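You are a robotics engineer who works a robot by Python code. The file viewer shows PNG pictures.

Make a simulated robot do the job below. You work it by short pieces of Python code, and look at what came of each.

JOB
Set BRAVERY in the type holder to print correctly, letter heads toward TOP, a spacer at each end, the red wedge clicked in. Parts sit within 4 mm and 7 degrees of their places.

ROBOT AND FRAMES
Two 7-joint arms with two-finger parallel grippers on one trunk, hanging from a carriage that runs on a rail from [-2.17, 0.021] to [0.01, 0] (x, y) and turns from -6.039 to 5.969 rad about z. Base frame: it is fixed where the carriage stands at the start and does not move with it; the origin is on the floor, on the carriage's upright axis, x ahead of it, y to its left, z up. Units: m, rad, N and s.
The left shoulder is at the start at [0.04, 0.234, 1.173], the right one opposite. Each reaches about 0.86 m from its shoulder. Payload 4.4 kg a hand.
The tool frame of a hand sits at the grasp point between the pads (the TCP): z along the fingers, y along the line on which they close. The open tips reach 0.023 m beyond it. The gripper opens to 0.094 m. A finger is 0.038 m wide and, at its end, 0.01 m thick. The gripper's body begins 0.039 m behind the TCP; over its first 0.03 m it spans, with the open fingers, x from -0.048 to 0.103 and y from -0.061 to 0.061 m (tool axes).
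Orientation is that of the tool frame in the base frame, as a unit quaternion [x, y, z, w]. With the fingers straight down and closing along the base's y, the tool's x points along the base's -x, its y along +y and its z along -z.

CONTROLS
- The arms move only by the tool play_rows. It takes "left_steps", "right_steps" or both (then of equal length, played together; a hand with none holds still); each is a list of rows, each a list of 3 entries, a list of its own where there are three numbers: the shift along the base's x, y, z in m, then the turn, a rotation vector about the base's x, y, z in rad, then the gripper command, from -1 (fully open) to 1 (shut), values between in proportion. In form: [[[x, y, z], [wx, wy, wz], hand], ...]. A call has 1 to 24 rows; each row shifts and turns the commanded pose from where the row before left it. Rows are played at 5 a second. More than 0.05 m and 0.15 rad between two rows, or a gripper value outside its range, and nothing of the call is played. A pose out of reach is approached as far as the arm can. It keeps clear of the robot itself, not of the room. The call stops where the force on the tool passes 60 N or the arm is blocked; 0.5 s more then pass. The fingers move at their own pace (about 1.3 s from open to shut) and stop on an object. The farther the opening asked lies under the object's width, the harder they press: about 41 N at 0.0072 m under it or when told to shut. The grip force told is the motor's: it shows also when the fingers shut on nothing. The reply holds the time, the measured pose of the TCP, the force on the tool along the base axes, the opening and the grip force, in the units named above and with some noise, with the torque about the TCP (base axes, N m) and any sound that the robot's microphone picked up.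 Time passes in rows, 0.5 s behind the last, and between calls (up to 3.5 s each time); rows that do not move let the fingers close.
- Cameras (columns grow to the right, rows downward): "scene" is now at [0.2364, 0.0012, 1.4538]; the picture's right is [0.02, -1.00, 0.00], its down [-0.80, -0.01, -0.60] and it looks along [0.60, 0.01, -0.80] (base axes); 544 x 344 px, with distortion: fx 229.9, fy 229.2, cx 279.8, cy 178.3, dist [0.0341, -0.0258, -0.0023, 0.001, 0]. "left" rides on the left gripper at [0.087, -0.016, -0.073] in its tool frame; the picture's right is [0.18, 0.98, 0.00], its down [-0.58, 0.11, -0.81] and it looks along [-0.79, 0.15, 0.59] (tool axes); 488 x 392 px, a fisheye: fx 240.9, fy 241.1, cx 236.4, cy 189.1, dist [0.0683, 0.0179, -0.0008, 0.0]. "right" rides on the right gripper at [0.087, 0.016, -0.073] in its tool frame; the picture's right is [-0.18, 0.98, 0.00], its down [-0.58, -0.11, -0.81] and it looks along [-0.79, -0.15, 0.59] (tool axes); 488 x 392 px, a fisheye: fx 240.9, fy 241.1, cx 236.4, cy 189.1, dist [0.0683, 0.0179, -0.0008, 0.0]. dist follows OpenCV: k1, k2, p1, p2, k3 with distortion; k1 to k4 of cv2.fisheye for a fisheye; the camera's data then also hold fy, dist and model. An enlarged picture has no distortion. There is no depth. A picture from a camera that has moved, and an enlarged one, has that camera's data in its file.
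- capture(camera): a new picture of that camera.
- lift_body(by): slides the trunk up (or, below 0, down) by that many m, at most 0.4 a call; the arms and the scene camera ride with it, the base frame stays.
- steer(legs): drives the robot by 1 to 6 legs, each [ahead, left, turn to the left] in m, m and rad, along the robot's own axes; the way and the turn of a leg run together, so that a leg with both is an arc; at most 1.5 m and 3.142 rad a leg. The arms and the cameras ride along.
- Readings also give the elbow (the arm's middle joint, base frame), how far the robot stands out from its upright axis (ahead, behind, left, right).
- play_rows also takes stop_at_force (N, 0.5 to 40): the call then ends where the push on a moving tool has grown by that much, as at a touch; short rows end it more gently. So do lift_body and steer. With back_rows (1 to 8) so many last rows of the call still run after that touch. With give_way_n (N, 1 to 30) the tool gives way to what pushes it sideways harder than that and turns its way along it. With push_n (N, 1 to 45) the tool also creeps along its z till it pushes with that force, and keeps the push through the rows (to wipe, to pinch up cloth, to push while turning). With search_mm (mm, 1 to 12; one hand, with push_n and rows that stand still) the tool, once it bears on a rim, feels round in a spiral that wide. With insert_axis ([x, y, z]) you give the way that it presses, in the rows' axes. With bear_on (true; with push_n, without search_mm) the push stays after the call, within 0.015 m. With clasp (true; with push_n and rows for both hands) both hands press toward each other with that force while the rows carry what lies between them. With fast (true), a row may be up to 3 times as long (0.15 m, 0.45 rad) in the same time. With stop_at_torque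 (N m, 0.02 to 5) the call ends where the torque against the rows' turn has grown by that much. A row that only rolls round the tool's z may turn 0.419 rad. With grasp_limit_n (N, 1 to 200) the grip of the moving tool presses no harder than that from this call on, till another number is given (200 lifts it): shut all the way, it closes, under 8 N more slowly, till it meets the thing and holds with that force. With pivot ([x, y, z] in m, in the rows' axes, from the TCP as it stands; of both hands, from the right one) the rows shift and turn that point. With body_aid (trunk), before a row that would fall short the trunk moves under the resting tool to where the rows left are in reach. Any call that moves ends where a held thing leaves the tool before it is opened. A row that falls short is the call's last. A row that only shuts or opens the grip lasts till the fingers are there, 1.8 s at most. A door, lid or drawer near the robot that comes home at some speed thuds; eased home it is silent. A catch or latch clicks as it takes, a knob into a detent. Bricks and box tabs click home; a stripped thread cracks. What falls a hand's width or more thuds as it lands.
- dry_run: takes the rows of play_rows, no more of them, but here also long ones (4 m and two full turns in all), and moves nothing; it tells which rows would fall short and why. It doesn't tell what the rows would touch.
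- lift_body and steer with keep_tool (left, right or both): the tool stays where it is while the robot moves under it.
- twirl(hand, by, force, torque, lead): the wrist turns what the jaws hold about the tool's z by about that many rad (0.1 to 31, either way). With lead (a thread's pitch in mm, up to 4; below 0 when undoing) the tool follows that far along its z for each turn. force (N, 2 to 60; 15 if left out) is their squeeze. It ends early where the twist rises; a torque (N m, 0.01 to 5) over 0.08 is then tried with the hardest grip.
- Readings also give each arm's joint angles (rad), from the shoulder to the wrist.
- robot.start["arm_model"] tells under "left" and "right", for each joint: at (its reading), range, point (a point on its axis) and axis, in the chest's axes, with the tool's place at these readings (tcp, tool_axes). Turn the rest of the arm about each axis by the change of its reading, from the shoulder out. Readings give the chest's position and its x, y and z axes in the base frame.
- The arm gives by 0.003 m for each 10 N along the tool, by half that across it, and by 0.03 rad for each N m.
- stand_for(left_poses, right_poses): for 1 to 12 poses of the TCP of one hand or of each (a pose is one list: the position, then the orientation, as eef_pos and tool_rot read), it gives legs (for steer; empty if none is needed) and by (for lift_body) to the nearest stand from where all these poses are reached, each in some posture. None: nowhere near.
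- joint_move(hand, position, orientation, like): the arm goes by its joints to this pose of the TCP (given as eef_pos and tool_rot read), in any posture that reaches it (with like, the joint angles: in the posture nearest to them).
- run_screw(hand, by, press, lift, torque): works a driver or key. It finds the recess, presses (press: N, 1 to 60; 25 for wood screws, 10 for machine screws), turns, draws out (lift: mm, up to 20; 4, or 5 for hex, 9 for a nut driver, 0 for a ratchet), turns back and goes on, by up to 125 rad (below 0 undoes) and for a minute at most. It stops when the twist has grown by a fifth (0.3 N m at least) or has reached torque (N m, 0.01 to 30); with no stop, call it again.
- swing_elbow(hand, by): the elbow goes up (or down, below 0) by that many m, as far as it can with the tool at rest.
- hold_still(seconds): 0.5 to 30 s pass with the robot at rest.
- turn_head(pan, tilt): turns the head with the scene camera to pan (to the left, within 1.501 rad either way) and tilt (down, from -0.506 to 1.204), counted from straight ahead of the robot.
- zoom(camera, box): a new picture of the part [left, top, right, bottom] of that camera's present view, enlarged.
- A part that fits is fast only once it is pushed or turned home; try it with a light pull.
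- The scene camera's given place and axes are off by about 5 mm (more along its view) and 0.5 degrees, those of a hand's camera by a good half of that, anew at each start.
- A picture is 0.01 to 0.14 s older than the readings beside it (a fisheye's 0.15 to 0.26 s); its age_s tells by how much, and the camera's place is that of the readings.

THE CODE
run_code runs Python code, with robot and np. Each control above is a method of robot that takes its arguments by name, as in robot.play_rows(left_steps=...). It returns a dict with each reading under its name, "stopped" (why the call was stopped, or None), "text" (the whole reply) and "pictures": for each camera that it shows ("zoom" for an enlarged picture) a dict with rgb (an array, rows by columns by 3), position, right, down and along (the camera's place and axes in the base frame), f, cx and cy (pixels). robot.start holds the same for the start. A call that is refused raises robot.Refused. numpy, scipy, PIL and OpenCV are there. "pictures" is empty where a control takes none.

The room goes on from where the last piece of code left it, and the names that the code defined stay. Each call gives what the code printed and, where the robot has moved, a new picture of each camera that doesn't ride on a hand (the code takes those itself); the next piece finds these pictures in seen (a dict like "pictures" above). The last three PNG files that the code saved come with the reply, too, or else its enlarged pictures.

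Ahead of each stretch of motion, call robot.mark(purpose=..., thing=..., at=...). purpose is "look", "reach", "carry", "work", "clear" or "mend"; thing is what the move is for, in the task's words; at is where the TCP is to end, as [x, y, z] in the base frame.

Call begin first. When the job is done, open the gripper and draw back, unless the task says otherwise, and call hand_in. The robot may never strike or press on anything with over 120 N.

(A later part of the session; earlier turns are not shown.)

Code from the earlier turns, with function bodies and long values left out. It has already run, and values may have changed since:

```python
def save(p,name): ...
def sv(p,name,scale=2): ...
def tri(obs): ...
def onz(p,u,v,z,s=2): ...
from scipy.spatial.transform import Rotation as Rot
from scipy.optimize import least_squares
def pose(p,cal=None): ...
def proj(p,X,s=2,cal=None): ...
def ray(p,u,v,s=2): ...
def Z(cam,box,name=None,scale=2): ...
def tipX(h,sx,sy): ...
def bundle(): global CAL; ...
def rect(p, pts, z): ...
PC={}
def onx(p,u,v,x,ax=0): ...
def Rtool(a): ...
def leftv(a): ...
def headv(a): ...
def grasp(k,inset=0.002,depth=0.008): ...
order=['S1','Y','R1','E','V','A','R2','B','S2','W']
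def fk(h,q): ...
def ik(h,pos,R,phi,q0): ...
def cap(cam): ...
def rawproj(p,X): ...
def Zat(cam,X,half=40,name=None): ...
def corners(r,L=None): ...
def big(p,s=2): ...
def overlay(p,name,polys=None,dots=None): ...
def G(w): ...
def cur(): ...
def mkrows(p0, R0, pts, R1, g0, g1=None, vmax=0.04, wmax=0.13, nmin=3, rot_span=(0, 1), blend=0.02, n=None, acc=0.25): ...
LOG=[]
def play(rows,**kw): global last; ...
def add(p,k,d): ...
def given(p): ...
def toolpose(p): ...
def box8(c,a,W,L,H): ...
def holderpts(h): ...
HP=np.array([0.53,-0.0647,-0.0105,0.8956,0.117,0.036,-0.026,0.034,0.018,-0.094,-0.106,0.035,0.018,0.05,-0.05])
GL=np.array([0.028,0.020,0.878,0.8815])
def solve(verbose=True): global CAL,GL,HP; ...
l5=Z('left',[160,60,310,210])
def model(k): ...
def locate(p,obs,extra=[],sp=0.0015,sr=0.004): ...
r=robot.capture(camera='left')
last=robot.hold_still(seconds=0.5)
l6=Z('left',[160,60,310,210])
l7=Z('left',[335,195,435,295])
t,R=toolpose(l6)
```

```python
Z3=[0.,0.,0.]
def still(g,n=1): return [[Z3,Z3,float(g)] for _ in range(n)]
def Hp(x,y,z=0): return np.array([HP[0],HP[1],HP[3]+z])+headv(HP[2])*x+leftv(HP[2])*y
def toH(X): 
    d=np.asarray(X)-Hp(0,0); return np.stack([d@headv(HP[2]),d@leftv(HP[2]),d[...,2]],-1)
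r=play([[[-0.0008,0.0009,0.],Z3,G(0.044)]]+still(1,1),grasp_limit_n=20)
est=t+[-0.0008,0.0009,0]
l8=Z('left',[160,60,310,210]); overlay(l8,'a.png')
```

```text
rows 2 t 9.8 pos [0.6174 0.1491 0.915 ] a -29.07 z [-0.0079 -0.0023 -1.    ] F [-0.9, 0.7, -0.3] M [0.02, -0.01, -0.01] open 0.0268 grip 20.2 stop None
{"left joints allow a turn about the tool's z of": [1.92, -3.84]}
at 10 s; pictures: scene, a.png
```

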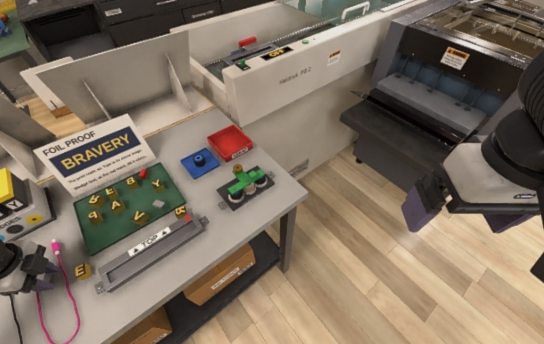

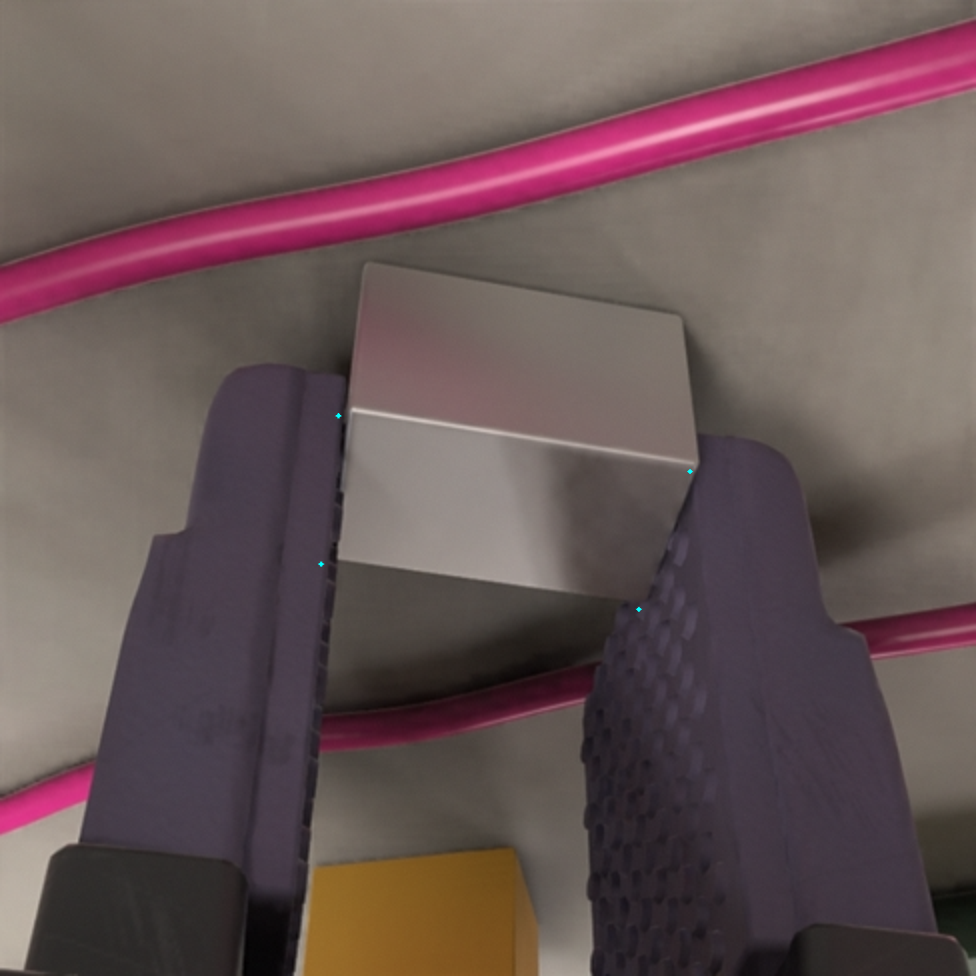

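```python
def held(p,k,d,prior=0.02):
    # pose of the held piece in the tool frame: top centre and a small rotation
    t,R=toolpose(p); B=box8(np.zeros(3),0,PC[k]['W'],GL[0],GL[1]); R0=Rtool(0).as_matrix()
    idx=list(d); U=np.array([d[i] for i in idx])
    def pts(x): return Rot.from_rotvec(x[3:]).apply(B@R0)+x[:3]
    def f(x): return np.concatenate([(proj(p,pts(x)[idx]@R.T+t)-U).ravel()/1.2,x[3:]/prior])
    s=least_squares(f,[0.01,0,0.015,0,0,0],x_scale=0.001)
    print('held',k,s.x,'res',np.abs(s.fun[:-3]*1.2).max().round(1)); return s.x,pts(s.x)
hx,hpts=held(l8,'S1',{0:(698,463),3:(351,408),2:(336,557),4:(682,316),7:(366,262)},0.005)
def place_tcp(hx,ycen,h):
    # TCP for the piece's middle at ycen along the channel and its foot h above the rails
    return Hp(0,ycen,h+GL[1])-Rtool(HP[2]).apply(hx[:3])
YL=0.106
tgt=place_tcp(hx,YL-PC['S1']['W']/2-0.0015,0.004)
robot.mark(purpose='carry',thing='first spacer',at=[float(v) for v in tgt-[0,0,0.014]])
Rc=Rot.from_rotvec([0.0004,0.002,0])*Rtool(PC['S1']['a'])
rows=mkrows(est,Rc,[est+[0,0,0.04],np.array([tgt[0],tgt[1],est[2]+0.04]),tgt],Rtool(HP[2]),1,vmax=0.025,rot_span=(0.12,0.9),acc=0.35)+still(1,2)
r=play(rows); print(tgt); est=tgt; Rc=Rtool(HP[2])
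BOX=[160,50,310,200]
l9=Z('left',BOX); overlay(l9,'a.png',[],model('H'))
sv(cap('left'),'b.png')
s4=Zat('scene',Hp(0,0.09,0.005),30,'c.png')
```

```text
held S1 [ 0.0134  0.0002  0.0155 -0.0038 -0.0013 -0.0033] res 2.0
rows 15 t 12.9 pos [0.5297 0.0178 0.9373] a -0.65 z [-0.     -0.0028 -1.    ] F [-0.7, -0.7, -0.5] M [0.01, 0.02, -0.02] open 0.027 grip 20.6 stop None
{'left_mean force': [0.55, -0.49, -0.42], 'right_mean force': [0.07, 0.19, -0.19], "left joints allow a turn about the tool's z of": [2.967, -2.967]}
[0.5297 0.0181 0.9365]
at 13 s; pictures: scene, a.png, b.png, c.png
```

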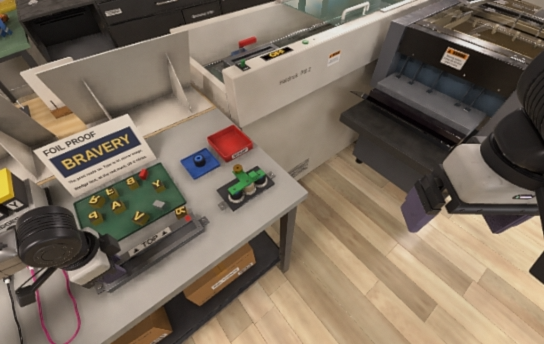

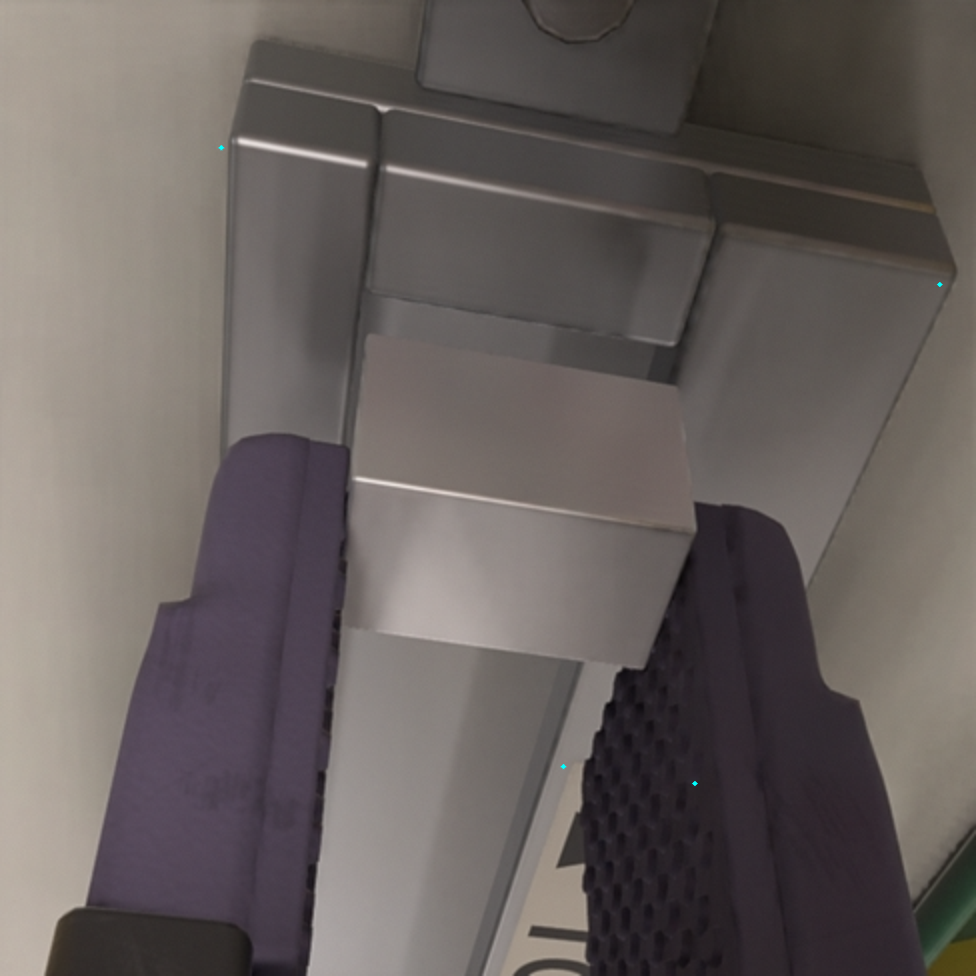

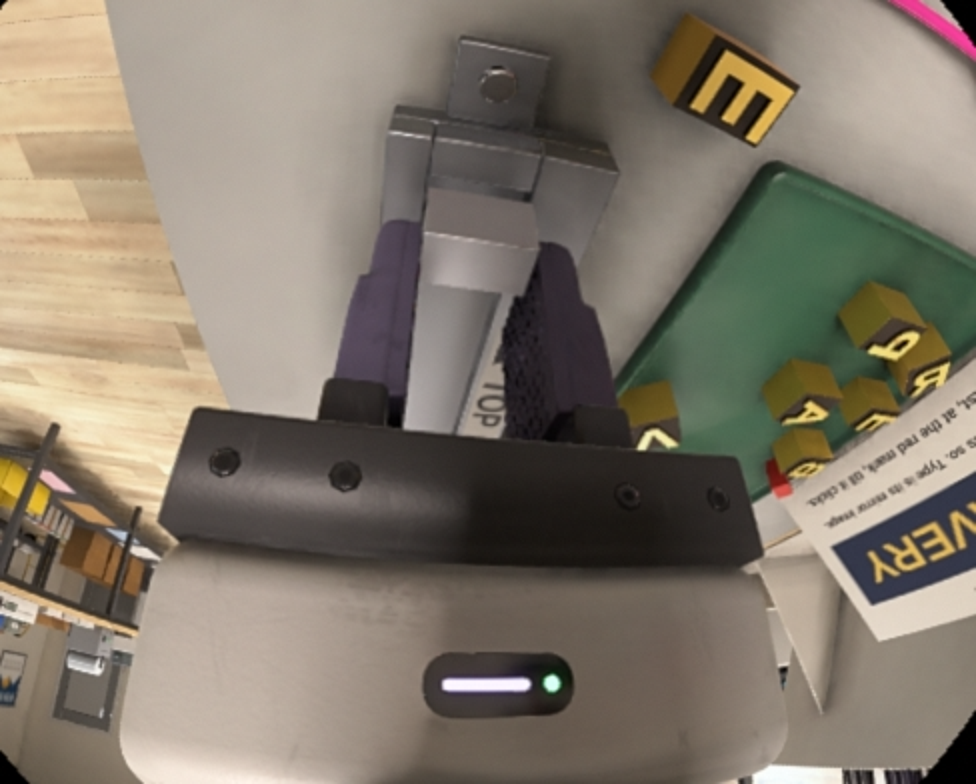

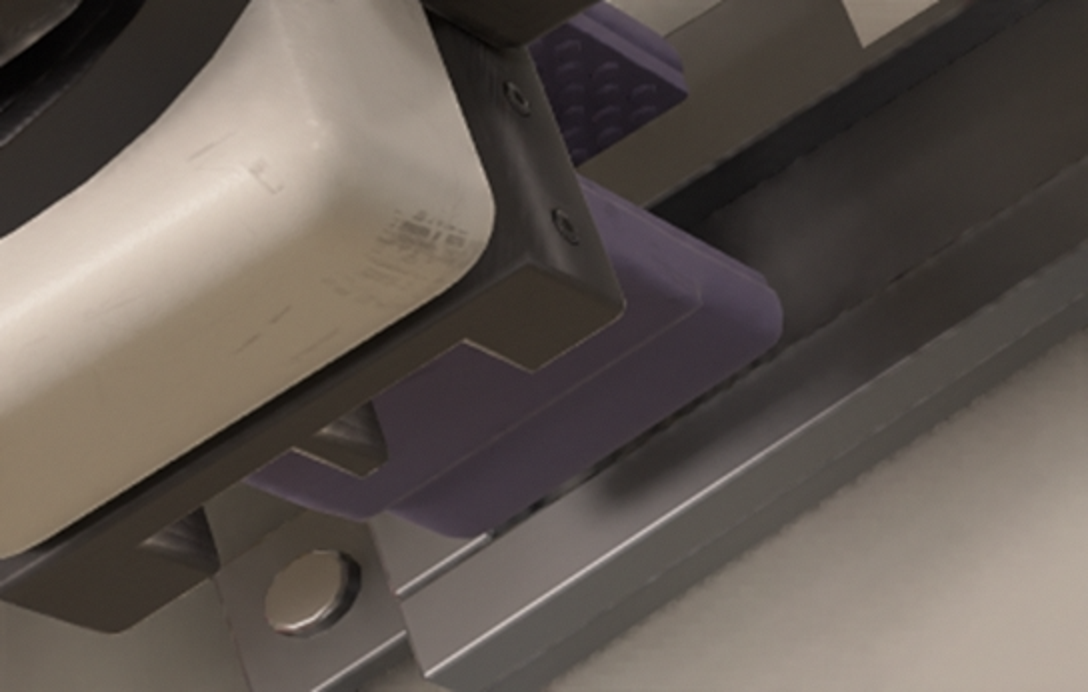

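```python
hx,hpts=held(l9,'S1',{0:(696,532),1:(645,669),3:(354,479),2:(340,626),4:(680,386),7:(367,334)},0.005)
t,R=locate(l9,{'H':{2:(231,140),1:(957,273),11:(573,760)}},extra=[(Hp(-0.026,HP[4],GL[2]-HP[3]),(252,40)),(Hp(HP[5],HP[4],GL[2]-HP[3]),(918,163))])
print('piece in holder frame (mm)\n',toH(R.apply(hpts)+t)*1e3)
for uv in [(376,168),(366,288),(717,224),(679,347),(357,360),(347,430),(583,664),(479,972),(520,318)]:
    print(uv,toH(onz(l9,*uv,HP[3]))*1e3)
l10=Z('left',[205,60,285,140],'a.png'); l10['fix']=l9['fix']
```

```text
held S1 [ 0.0133  0.0003  0.0155 -0.0006  0.0005 -0.0047] res 2.9
fix [-0.0014 -0.0005 -0.0009 -0.0057 -0.0064 -0.0031] res 8.4 TCP [0.5297 0.0184 0.9366] a -0.89 z [ 0.008  -0.0095 -0.9999]
piece in holder frame (mm)
 [[ 14.0259 104.6863  24.2726]
 [ 14.0678  89.3124  24.4104]
 [-13.5259  89.2351  24.1705]
 [-13.5677 104.609   24.0327]
 [ 14.202  104.5057   4.0771]
 [ 14.2438  89.1318   4.2149]
 [-13.3498  89.0545   3.975 ]
 [-13.3917 104.4284   3.8372]]
(376, 168) [-14.3889 116.6227   0.    ]
(366, 288) [-14.0743 106.2526   0.    ]
(717, 224) [ 14.172  117.1983   0.    ]
(679, 347) [ 14.2923 105.7448   0.    ]
(357, 360) [-14.1301  99.2109   0.    ]
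(347, 430) [-14.3065  91.6872   0.    ]
(583, 664) [14.9274 65.8501  0.    ]
(479, 972) [14.3687  1.0015  0.    ]
(520, 318) [ -0.3713 105.9169   0.    ]
at 13 s; pictures: a.png
```

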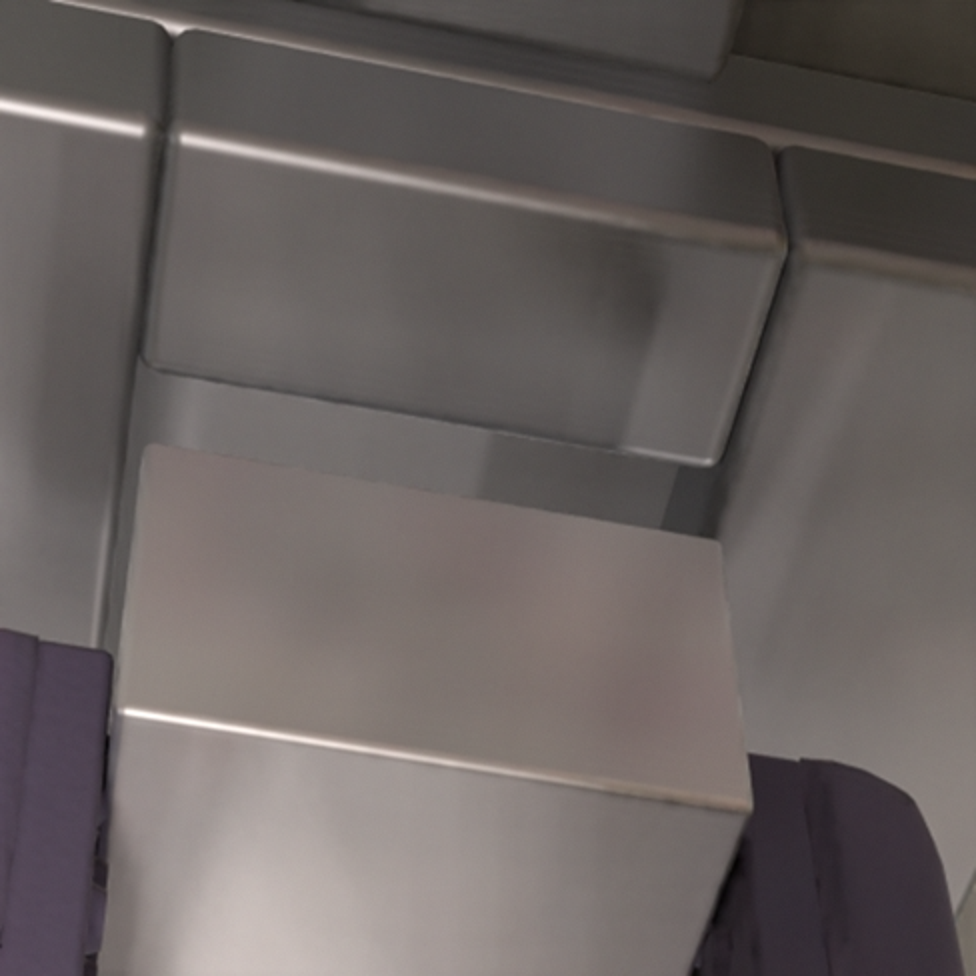

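```python
slots={}; y=0.1055
Ws={k:PC[k]['W'] for k in order}; Ws['S1']=Ws['S2']=0.0155; Ws['R1']=Ws['R2']=0.0225
gap=(0.211-sum(Ws.values()))/10
for k in order: slots[k]=y-(Ws[k]+gap)/2; y-=Ws[k]+gap
print(gap,{k:round(v*1e3,1) for k,v in slots.items()})
def Hd(dx,dy,dz): return [float(v) for v in headv(HP[2])*dx+leftv(HP[2])*dy+np.array([0,0,dz])]
rows=[[Hd(-0.00035,0,-0.0015),Z3,1.]]+[[Hd(0,0,-0.0013),Z3,1.] for _ in range(4)]+[[Hd(0,0.00015,-0.0015),Z3,1.] for _ in range(5)]+still(1,2)
r=play(rows,stop_at_force=4)
l11=Z('left',BOX,'a.png')
```

```text
0.0006871535505385302 {'S1': np.float64(97.4), 'Y': np.float64(77.1), 'R1': np.float64(53.3), 'E': np.float64(31.5), 'V': np.float64(7.8), 'A': np.float64(-18.8), 'R2': np.float64(-43.4), 'B': np.float64(-66.2), 'S2': np.float64(-85.6), 'W': np.float64(-99.6)}
rows 12 t 15.5 pos [0.5296 0.0178 0.9227] a -0.65 z [-0.     -0.0028 -1.    ] F [-0.3, -0.8, 0.0] M [0.01, 0.05, -0.01] open 0.027 grip 20.1 stop None
{'left_mean force': [-0.09, -0.05, 0.44], 'right_mean force': [-0.16, -0.11, -0.29], "left joints allow a turn about the tool's z of": [2.967, -2.967]}
at 16 s; pictures: scene, a.png
```

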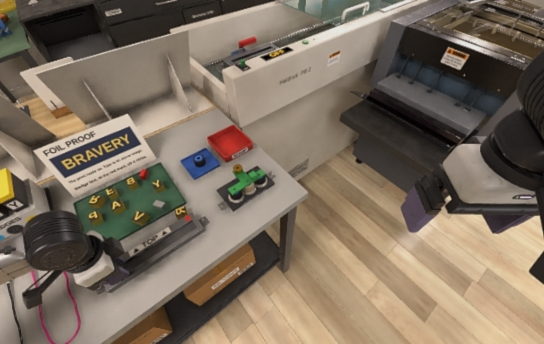

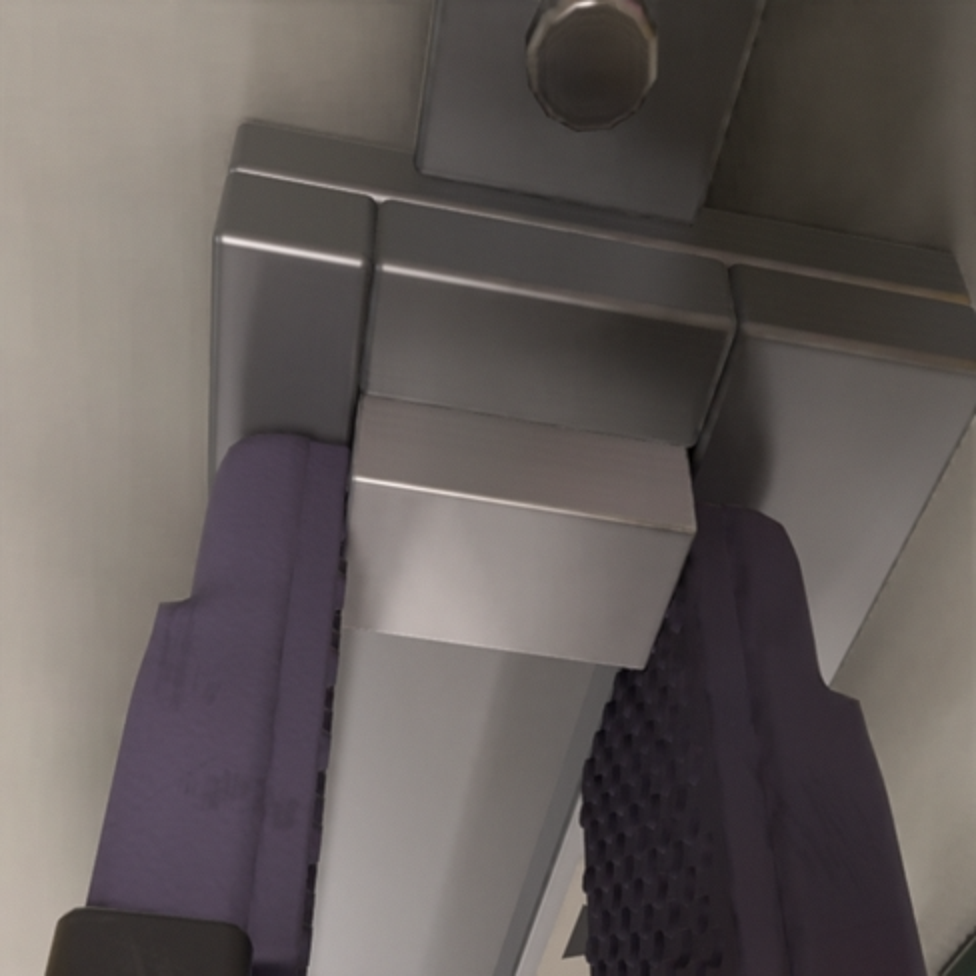

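```python
t,R=locate(l11,{},extra=[(Hp(-0.0259,0.1168,-0.0002),(214,235)),(Hp(-0.01425,0.1165,-0.0003),(372,265)),(Hp(0.01425,0.1165,-0.0003),(735,324)),(Hp(-0.01425,0.106),(360,392)),(Hp(0.01425,0.106),(697,448)),(Hp(-0.01425,0.117,-0.0098),(378,201)),(Hp(0.01425,0.117,-0.0098),(728,262))])
pc=toH(R.apply(hpts)+t); print(pc[:4].mean(0)*1e3)
est=est+np.sum([r_[0] for r_ in rows],0); print(est)
PC['S1'].update(c=(R.apply(hpts)+t)[:4].mean(0),a=HP[2])
OPEN=0.042
def release_and_reach(k,name,inset=0.002,w=OPEN,hover=0.02,rv=None,lift=0.035):
    global est,Rc
    robot.mark(purpose='clear',thing=name[0],at=[float(v) for v in est+[0,0,0.02]])
    play(still(G(w),1))
    g=grasp(k,inset); tgt=g+[0,0,hover]
    robot.mark(purpose='reach',thing=name[1],at=[float(v) for v in g])
    top=est[2]+lift
    R1=Rtool(PC[k]['a'])
    rows=mkrows(est,Rc,[np.array([est[0],est[1],top]),np.array([tgt[0],tgt[1],top]),tgt],R1 if rv is None else rv,G(w),vmax=0.035,wmax=0.145,rot_span=(0.08,1),acc=0.3,blend=0.018)
    rows+=still(G(w),2)
    assert len(rows)<=24,len(rows)
    d=robot.dry_run(left_steps=rows)['text']; assert 'every row' in d,d
    play(rows); est=tgt; Rc=R1; print('aim',tgt)
release_and_reach('Y',('first spacer','letter Y'))
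la=Z('left',BOX); overlay(la,'a.png')
s5=Zat('scene',Hp(0,0.08,0.005),30); overlay(s5,'b.png',[],model('S1')[:4])
```

```text
fix [ 0.0006 -0.0018 -0.0004  0.0025  0.0008 -0.0011] res 7.4 TCP [0.5297 0.0181 0.9215] a -0.85 z [ 0.0025 -0.0004 -1.    ]
[ 0.0868 96.8317  9.2429]
[0.5294 0.0188 0.9223]
rows 1 t 16.5 pos [0.5295 0.0179 0.9227] a -0.65 z [ 0.0014 -0.0043 -1.    ] F [-0.2, -0.1, 0.0] M [0.01, -0.03, -0.01] open 0.0418 grip 0.0 stop None
{'left_mean force': [0.09, 0.06, 0.08], 'right_mean force': [-0.21, -0.02, -0.05], "left joints allow a turn about the tool's z of": [2.967, -2.967]}
rows 14 t 19.4 pos [ 0.7038 -0.1579  0.9371] a -1.78 z [-0.0001 -0.0057 -1.    ] F [0.1, 0.1, -0.5] M [0.03, 0.0, 0.04] open 0.0418 grip 0.1 stop None
{'left_mean force': [0.11, 0.03, 0.22], 'right_mean force': [0.0, -0.21, -0.06], "left joints allow a turn about the tool's z of": [2.443, -3.316]}
aim [ 0.7041 -0.1582  0.9382]
at 19 s; pictures: scene, a.png, b.png
```

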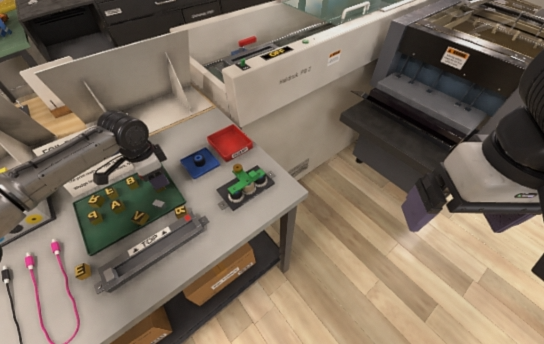

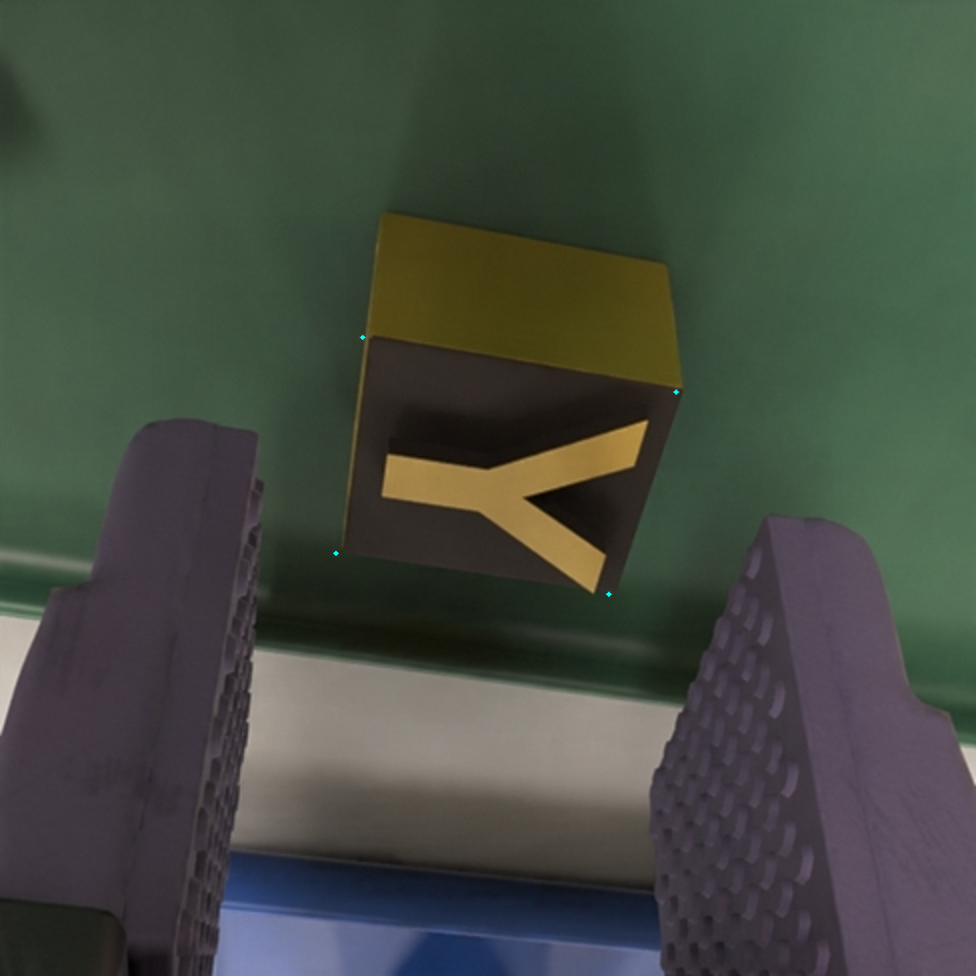

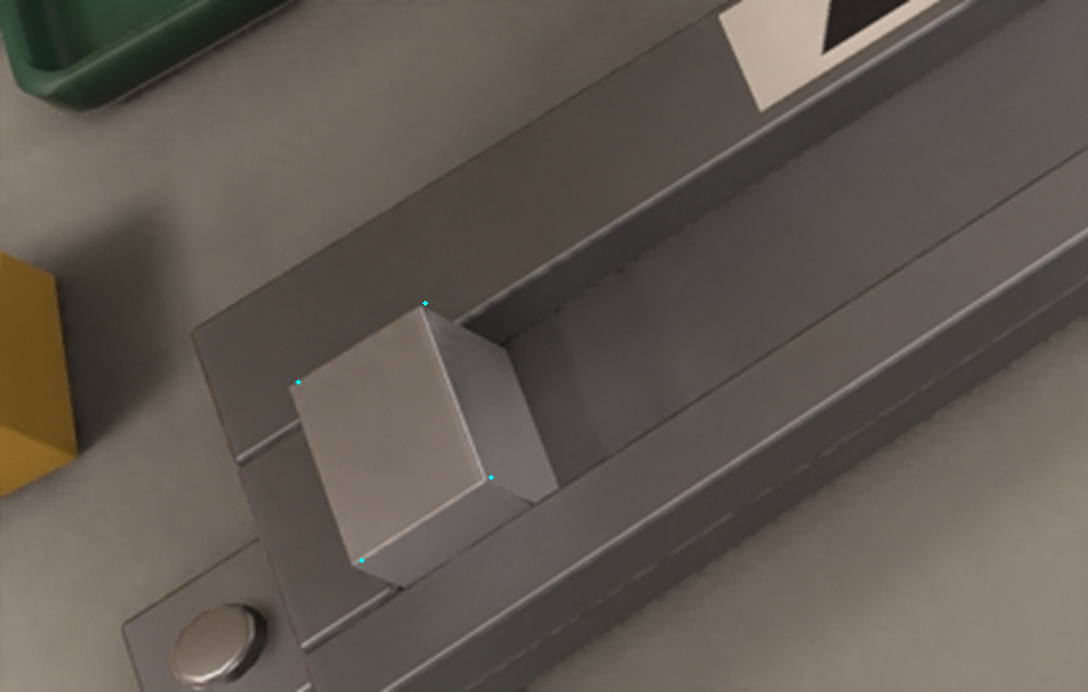

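```python
def pick(p,k,d,inset=0.002,w=OPEN,depth=0.0077,more={}):
    global est,Rc
    t,R=locate(p,{k:d,**more}); g=grasp(k,inset,depth); dl=g-t
    print('delta',dl)
    assert np.linalg.norm(dl[:2])<0.004
    rows=mkrows(est,Rc,[est+dl*[1,1,0.5],est+dl],Rc,G(w),vmax=0.009,blend=0.005)+still(G(w),1)+still(1,1)
    play(rows,grasp_limit_n=20); est=est+dl
    return Z('left',BOX,'a.png')
lb=pick(la,'Y',{0:(684,389),1:(616,591),2:(342,549),3:(368,335),4:(667,264),7:(382,212)})
```

```text
fix [-0.0002 -0.0007 -0.0013 -0.0032  0.0007 -0.0024] res 3.2 TCP [ 0.7037 -0.1589  0.9373] a -2.00 z [ 0.0024 -0.0084 -1.    ]
delta [ 0.0004  0.0007 -0.0188]
rows 5 t 21.8 pos [ 0.704  -0.1567  0.9182] a -2.11 z [-0.0001 -0.0057 -1.    ] F [-0.7, 0.4, 0.2] M [0.02, -0.01, 0.04] open 0.0275 grip 20.4 stop None
{'left_mean force': [-0.14, -0.13, 0.15], 'right_mean force': [-0.09, -0.1, 0.08], "left joints allow a turn about the tool's z of": [2.443, -3.316]}
at 22 s; pictures: scene, a.png
```

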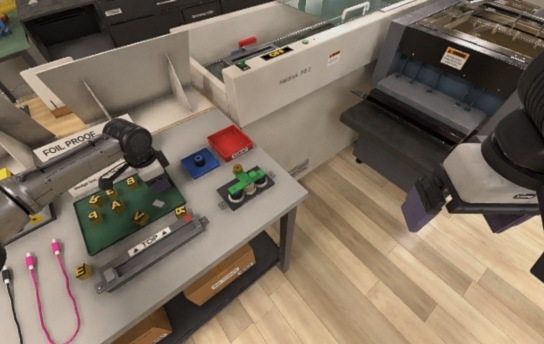

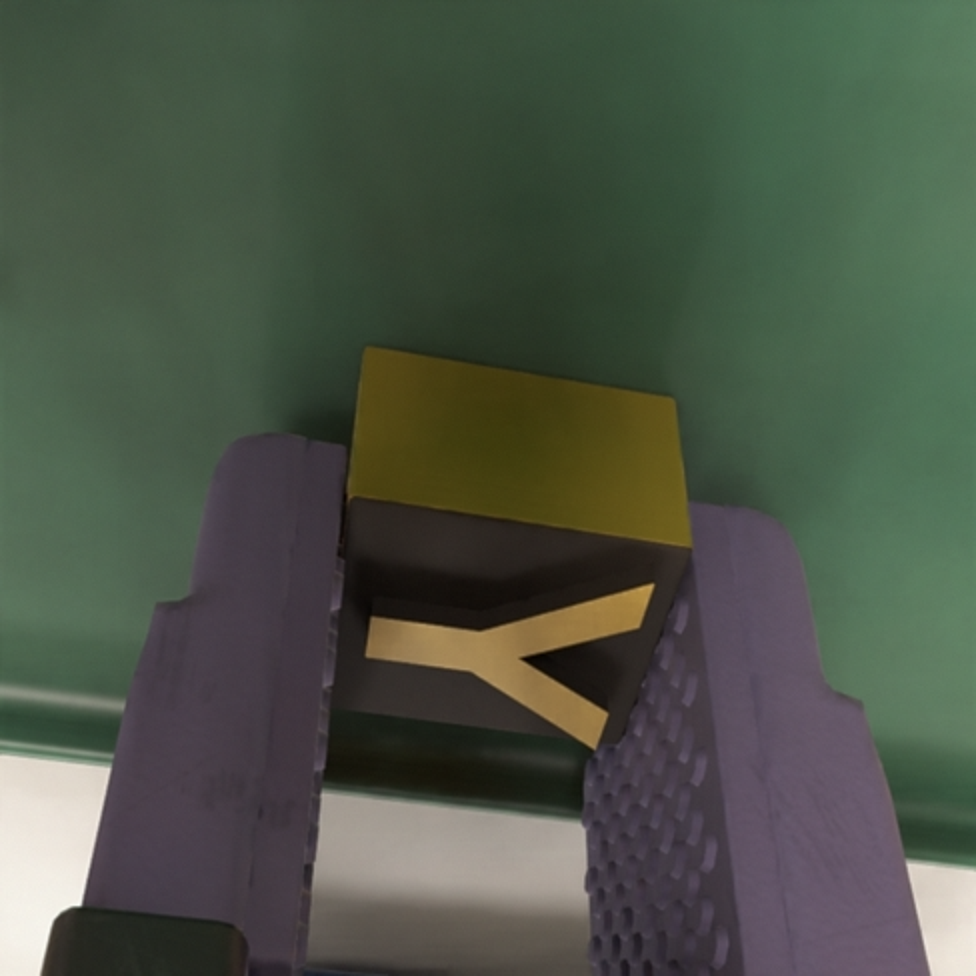

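```python
BIG=[150,10,330,190]
def carry(p,k,d,name,rv=None,dx=-0.0002,side=0.0025,lift=0.04,h=0.004):
    global est,Rc,hx,hpts
    hx,hpts=held(p,k,d,0.005)
    tgt=place_tcp(hx,slots[k]-side,h)+Hd(dx,0,0)
    robot.mark(purpose='carry',thing=name,at=[float(v) for v in place_tcp(hx,slots[k],-0.01)])
    top=max(est[2],0.918)+lift
    rows=mkrows(est,Rc,[np.array([est[0],est[1],top]),np.array([tgt[0],tgt[1],top]),tgt],Rtool(HP[2]) if rv is None else rv,1,vmax=0.03,wmax=0.145,rot_span=(0.1,0.97),acc=0.35,blend=0.018)+still(1,2)
    assert len(rows)<=24,len(rows)
    dd=robot.dry_run(left_steps=rows)['text']; assert 'every row' in dd,dd
    play(rows); est=tgt; Rc=Rtool(HP[2]); print('aim',tgt)
    return Z('left',BIG,'a.png')
lc=carry(lb,'Y',{0:(692,547),3:(350,496),2:(330,707),4:(675,398),7:(364,346)},'letter Y')
```

```text
held Y [ 0.0083  0.0002  0.0147  0.0009  0.0058 -0.0085] res 3.2
rows 17 t 23.6 pos [ 0.6731 -0.128   0.9587] a -2.11 z [-0.0001 -0.0028 -1.    ] F [0.0, -0.5, -0.3] M [-0.02, -0.01, 0.05] open 0.0092 grip 0.2 stop stopped in row 6 (left hand): the held thing left the tool; the commanded pose is now the measured one
{"left joints allow a turn about the tool's z of": [2.618, -3.316], 'stopped in row 6 (left hand)': 'the held thing left the tool; the commanded pose is now the measured one'}
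aim [0.5293 0.001  0.9356]
at 24 s; pictures: scene, a.png
```

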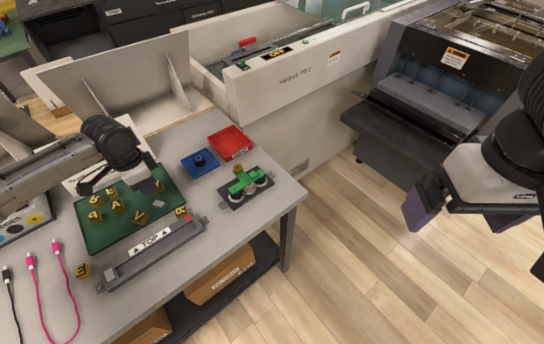

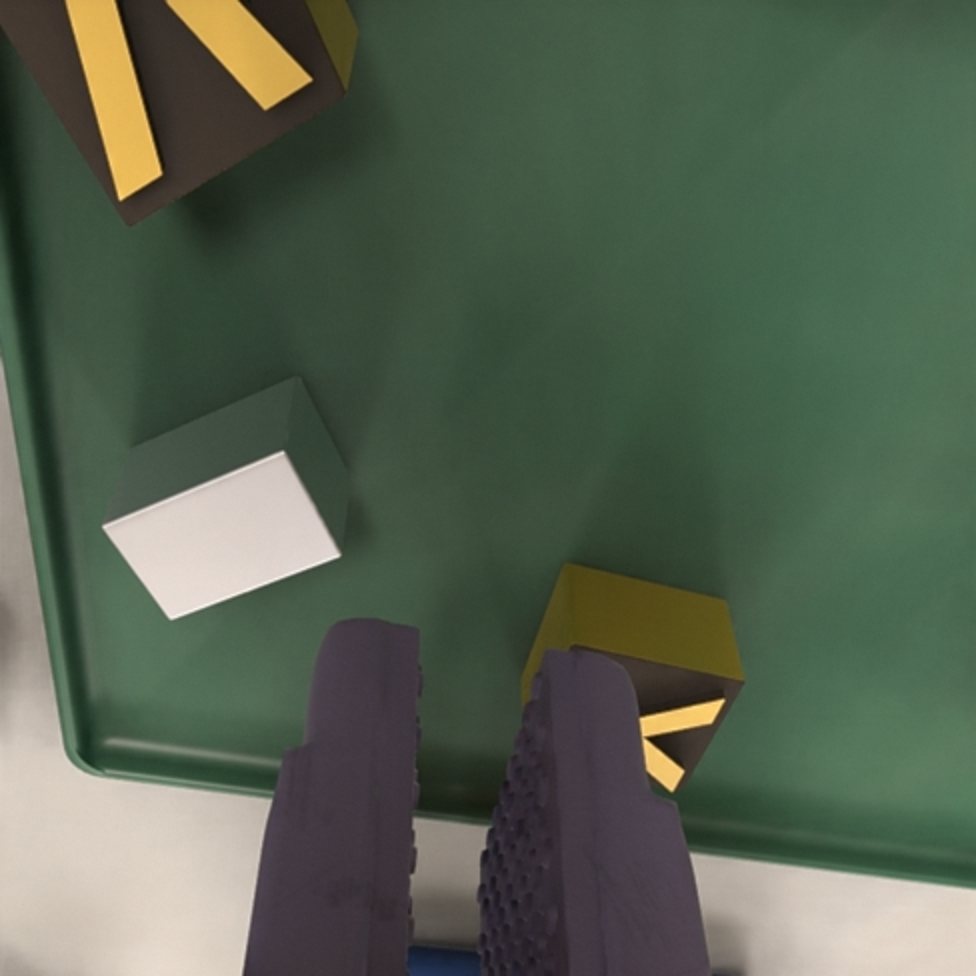

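```python
print(last['text'])
print(LOG[-2]['text'])
ld=Z('left',BIG); overlay(ld,'a.png')
s6=Zat('scene',PC['Y']['c'],40); overlay(s6,'b.png')
```

```text
clock: 23.6
left_eef_pos: [0.6731, -0.128, 0.9587]
left_tool_rot: [0.72, 0.694, -0.001, 0.001]
left_contact_force: [0.0, -0.5, -0.3]
left_moment: [-0.02, -0.01, 0.05]
left_opening: 0.0092
left_grip_force: 0.2
left_joint angles: [1.484, 0.866, -1.583, 1.457, 1.524, -1.482, -0.298]
left_elbow: [0.5551, 0.1778, 1.1496]
right_eef_pos: [0.1448, -0.4251, 1.1986]
right_tool_rot: [0.351, 0.936, 0.001, 0.0]
right_contact_force: [0.5, -0.1, 0.9]
right_moment: [-0.02, -0.02, 0.01]
right_opening: 0.0941
right_grip_force: 0.1
right_joint angles: [1.658, 0.873, -1.07, 2.135, -1.194, 2.009, -1.778]
right_elbow: [-0.1047, -0.5754, 1.2139]
left joints allow a turn about the tool's z of: [2.618, -3.316]
trunk travel left (down, up): [-0.311, 0.459]
robot x, y, heading: [-0.0003, -0.0031, -0.715]
stands out: [0.646, 0.094, 0.569, 0.581]
chest position: [0.001, 0.0002, 1.1746]
chest axes: [[0.7551, -0.6557, -0.0002], [0.6557, 0.7551, 0.0001], [0.0001, -0.0002, 1.0]]
head pan, tilt: [0.016, 0.922]
stopped in row 6 (left hand): the held thing left the tool; the commanded pose is now the measured one
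clock: 21.8
left_eef_pos: [0.704, -0.1567, 0.9182]
left_tool_rot: [0.72, 0.694, -0.002, 0.002]
left_contact_force: [-0.7, 0.4, 0.2]
left_mean force: [-0.14, -0.13, 0.15]
left_moment: [0.02, -0.01, 0.04]
left_opening: 0.0275
left_grip_force: 20.4
left_joint angles: [1.438, 0.742, -1.614, 1.215, 1.527, -1.407, -0.412]
left_elbow: [0.5571, 0.1321, 1.1331]
right_eef_pos: [0.1449, -0.4252, 1.1987]
right_tool_rot: [0.351, 0.936, 0.001, 0.0]
right_contact_force: [-0.4, 0.3, -0.3]
right_mean force: [-0.09, -0.1, 0.08]
right_moment: [0.04, -0.01, 0.01]
right_opening: 0.0941
right_grip_force: 0.0
right_joint angles: [1.658, 0.873, -1.07, 2.135, -1.194, 2.009, -1.778]
right_elbow: [-0.1047, -0.5754, 1.2139]
left joints allow a turn about the tool's z of: [2.443, -3.316]
trunk travel left (down, up): [-0.31, 0.46]
robot x, y, heading: [-0.0003, -0.0031, -0.715]
stands out: [0.689, 0.094, 0.533, 0.581]
chest position: [0.001, -0.0, 1.1746]
chest axes: [[0.7551, -0.6557, 0.0], [0.6557, 0.7551, 0.0], [0.0, 0.0, 1.0]]
head pan, tilt: [0.016, 0.922]
at 24 s; pictures: a.png, b.png
```

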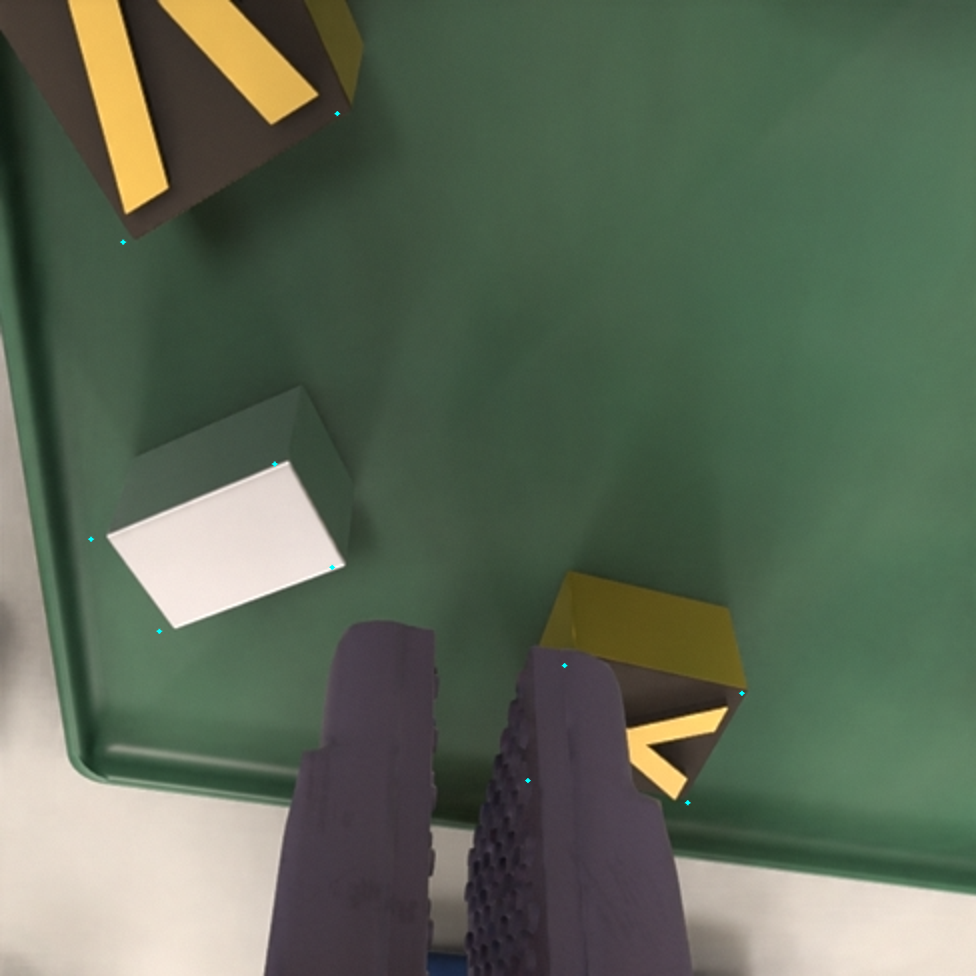

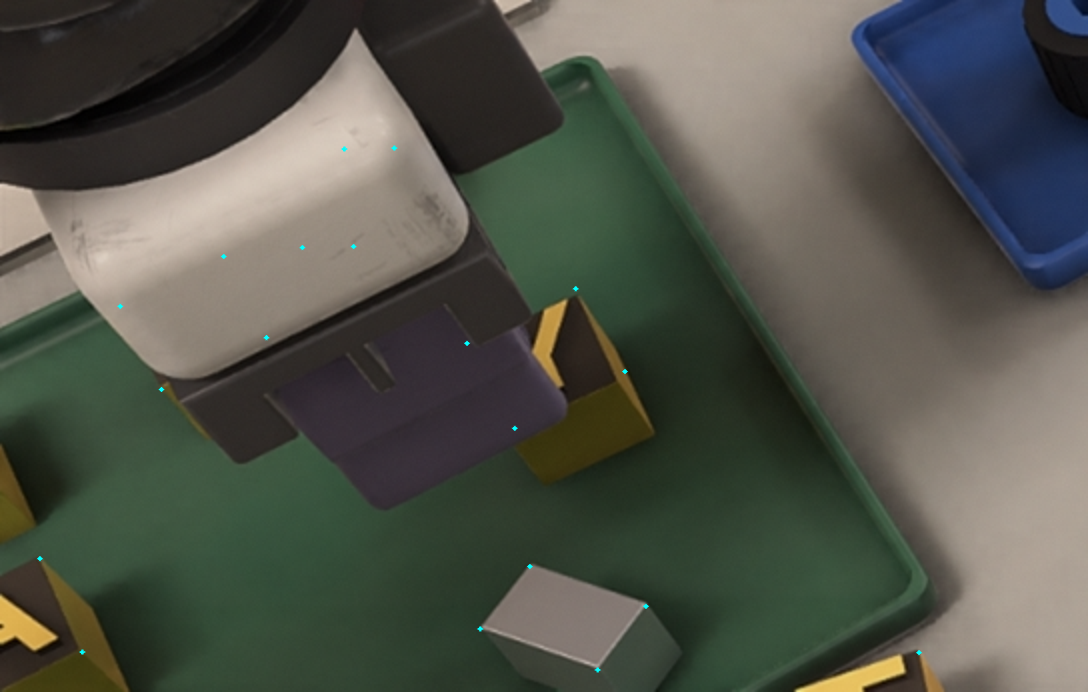

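```python
est,Rc=cur()
g=grasp('Y',0.002,0.0095)
robot.mark(purpose='mend',thing='letter Y',at=[float(v) for v in g])
tgt=g+[0,0,0.018]
rows=mkrows(est,Rc,[tgt+[0,0,0.015],tgt],Rtool(PC['Y']['a']),G(OPEN),vmax=0.015,acc=0.3)+still(G(OPEN),2)
play(rows); est=tgt; Rc=Rtool(PC['Y']['a']); print(tgt)
la=Z('left',BOX); overlay(la,'a.png')
```

```text
rows 8 t 26.2 pos [ 0.7044 -0.1567  0.9358] a -1.94 z [-0.     -0.0028 -1.    ] F [0.2, -0.6, -0.2] M [0.0, 0.01, 0.03] open 0.0422 grip 0.1 stop None
{'left_mean force': [-0.09, 0.2, 0.1], 'right_mean force': [0.02, -0.03, 0.15], "left joints allow a turn about the tool's z of": [2.443, -3.316]}
[ 0.7041 -0.1582  0.9347]
at 26 s; pictures: scene, a.png
```

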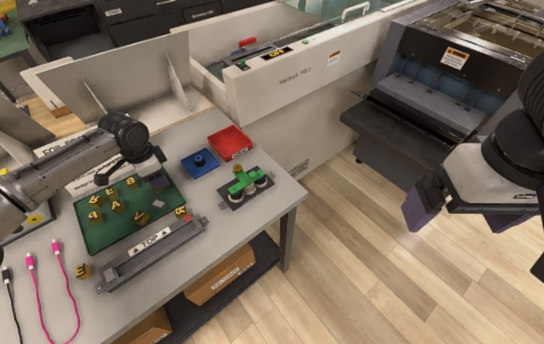

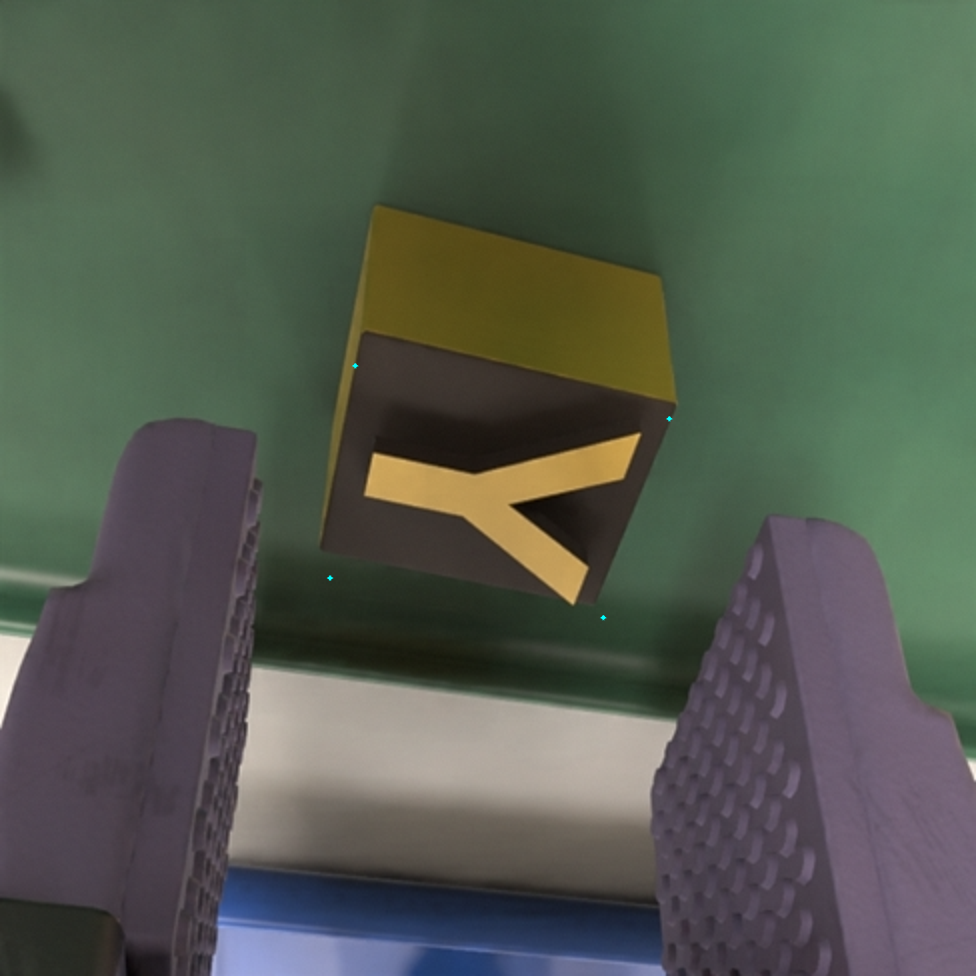

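```python
def refit(p,k,d,dz=-0.0008):
    # new place of a standing piece, with the camera's height free
    r=PC[k]; idx=list(d); U=np.array([d[i] for i in idx])
    def f(x):
        p['fix']=np.array([0,0,x[3],x[4],x[5],0]); M=box8(np.array([x[0],x[1],r['c'][2]]),x[2],r['W'],GL[0],GL[1])
        return np.concatenate([(proj(p,M[idx])-U).ravel()/1.2,[(x[3]-dz)/0.001],x[4:]/0.003])
    s=least_squares(f,[r['c'][0],r['c'][1],r['a'],0,0,0],x_scale=0.001); f(s.x)
    print('refit',s.x,np.degrees(s.x[2]),np.abs(s.fun[:-3]).max()); r.update(c=np.array([s.x[0],s.x[1],r['c'][2]]),a=s.x[2])
    t,R=toolpose(p); return t,Rot.from_matrix(R)
t,R=refit(la,'Y',{0:(678,404),1:(596,605),2:(320,548),3:(362,329),4:(661,275),7:(375,204)})
dl=grasp('Y',0.002,0.0095)-t; print(dl)
R1=Rtool(PC['Y']['a'])
rows=mkrows(est,Rc,[est+dl*[1,1,0.5],est+dl],R1,G(OPEN),vmax=0.009,blend=0.005)+still(G(OPEN),1)+still(1,1)
play(rows,grasp_limit_n=32); est=est+dl; Rc=R1
lb=Z('left',BOX,'a.png')
robot.mark(purpose='carry',thing='letter Y',at=[float(v) for v in place_tcp(hx,slots['Y'],-0.01)])
rows=[[[0,0,d],Z3,1.] for d in (0.001,0.0015,0.002,0.002)]
play(rows,stop_at_force=12); est=est+[0,0,0.0065]
lb2=Z('left',BOX,'b.png')
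```

```text
refit [ 0.7038 -0.1456 -0.0994 -0.0017 -0.0014  0.0009] -5.695644447593477 1.8568095902243917
[-0.0016  0.002  -0.018 ]
rows 5 t 28.3 pos [ 0.7018 -0.1564  0.9175] a -5.59 z [-0.0001 -0.0028 -1.    ] F [0.0, 0.1, 0.2] M [-0.02, -0.01, 0.01] open 0.0271 grip 29.6 stop None
{'left_mean force': [-0.14, -0.06, 0.3], 'right_mean force': [-0.06, 0.15, -0.08], "left joints allow a turn about the tool's z of": [2.443, -3.491]}
rows 4 t 29.5 pos [ 0.7021 -0.1554  0.9243] a -5.59 z [-0.0003 -0.0056 -1.    ] F [-0.4, 0.3, -0.1] M [-0.01, -0.01, -0.03] open 0.0271 grip 29.6 stop None
{"left joints allow a turn about the tool's z of": [2.443, -3.491]}
at 30 s; pictures: scene, a.png, b.png
```

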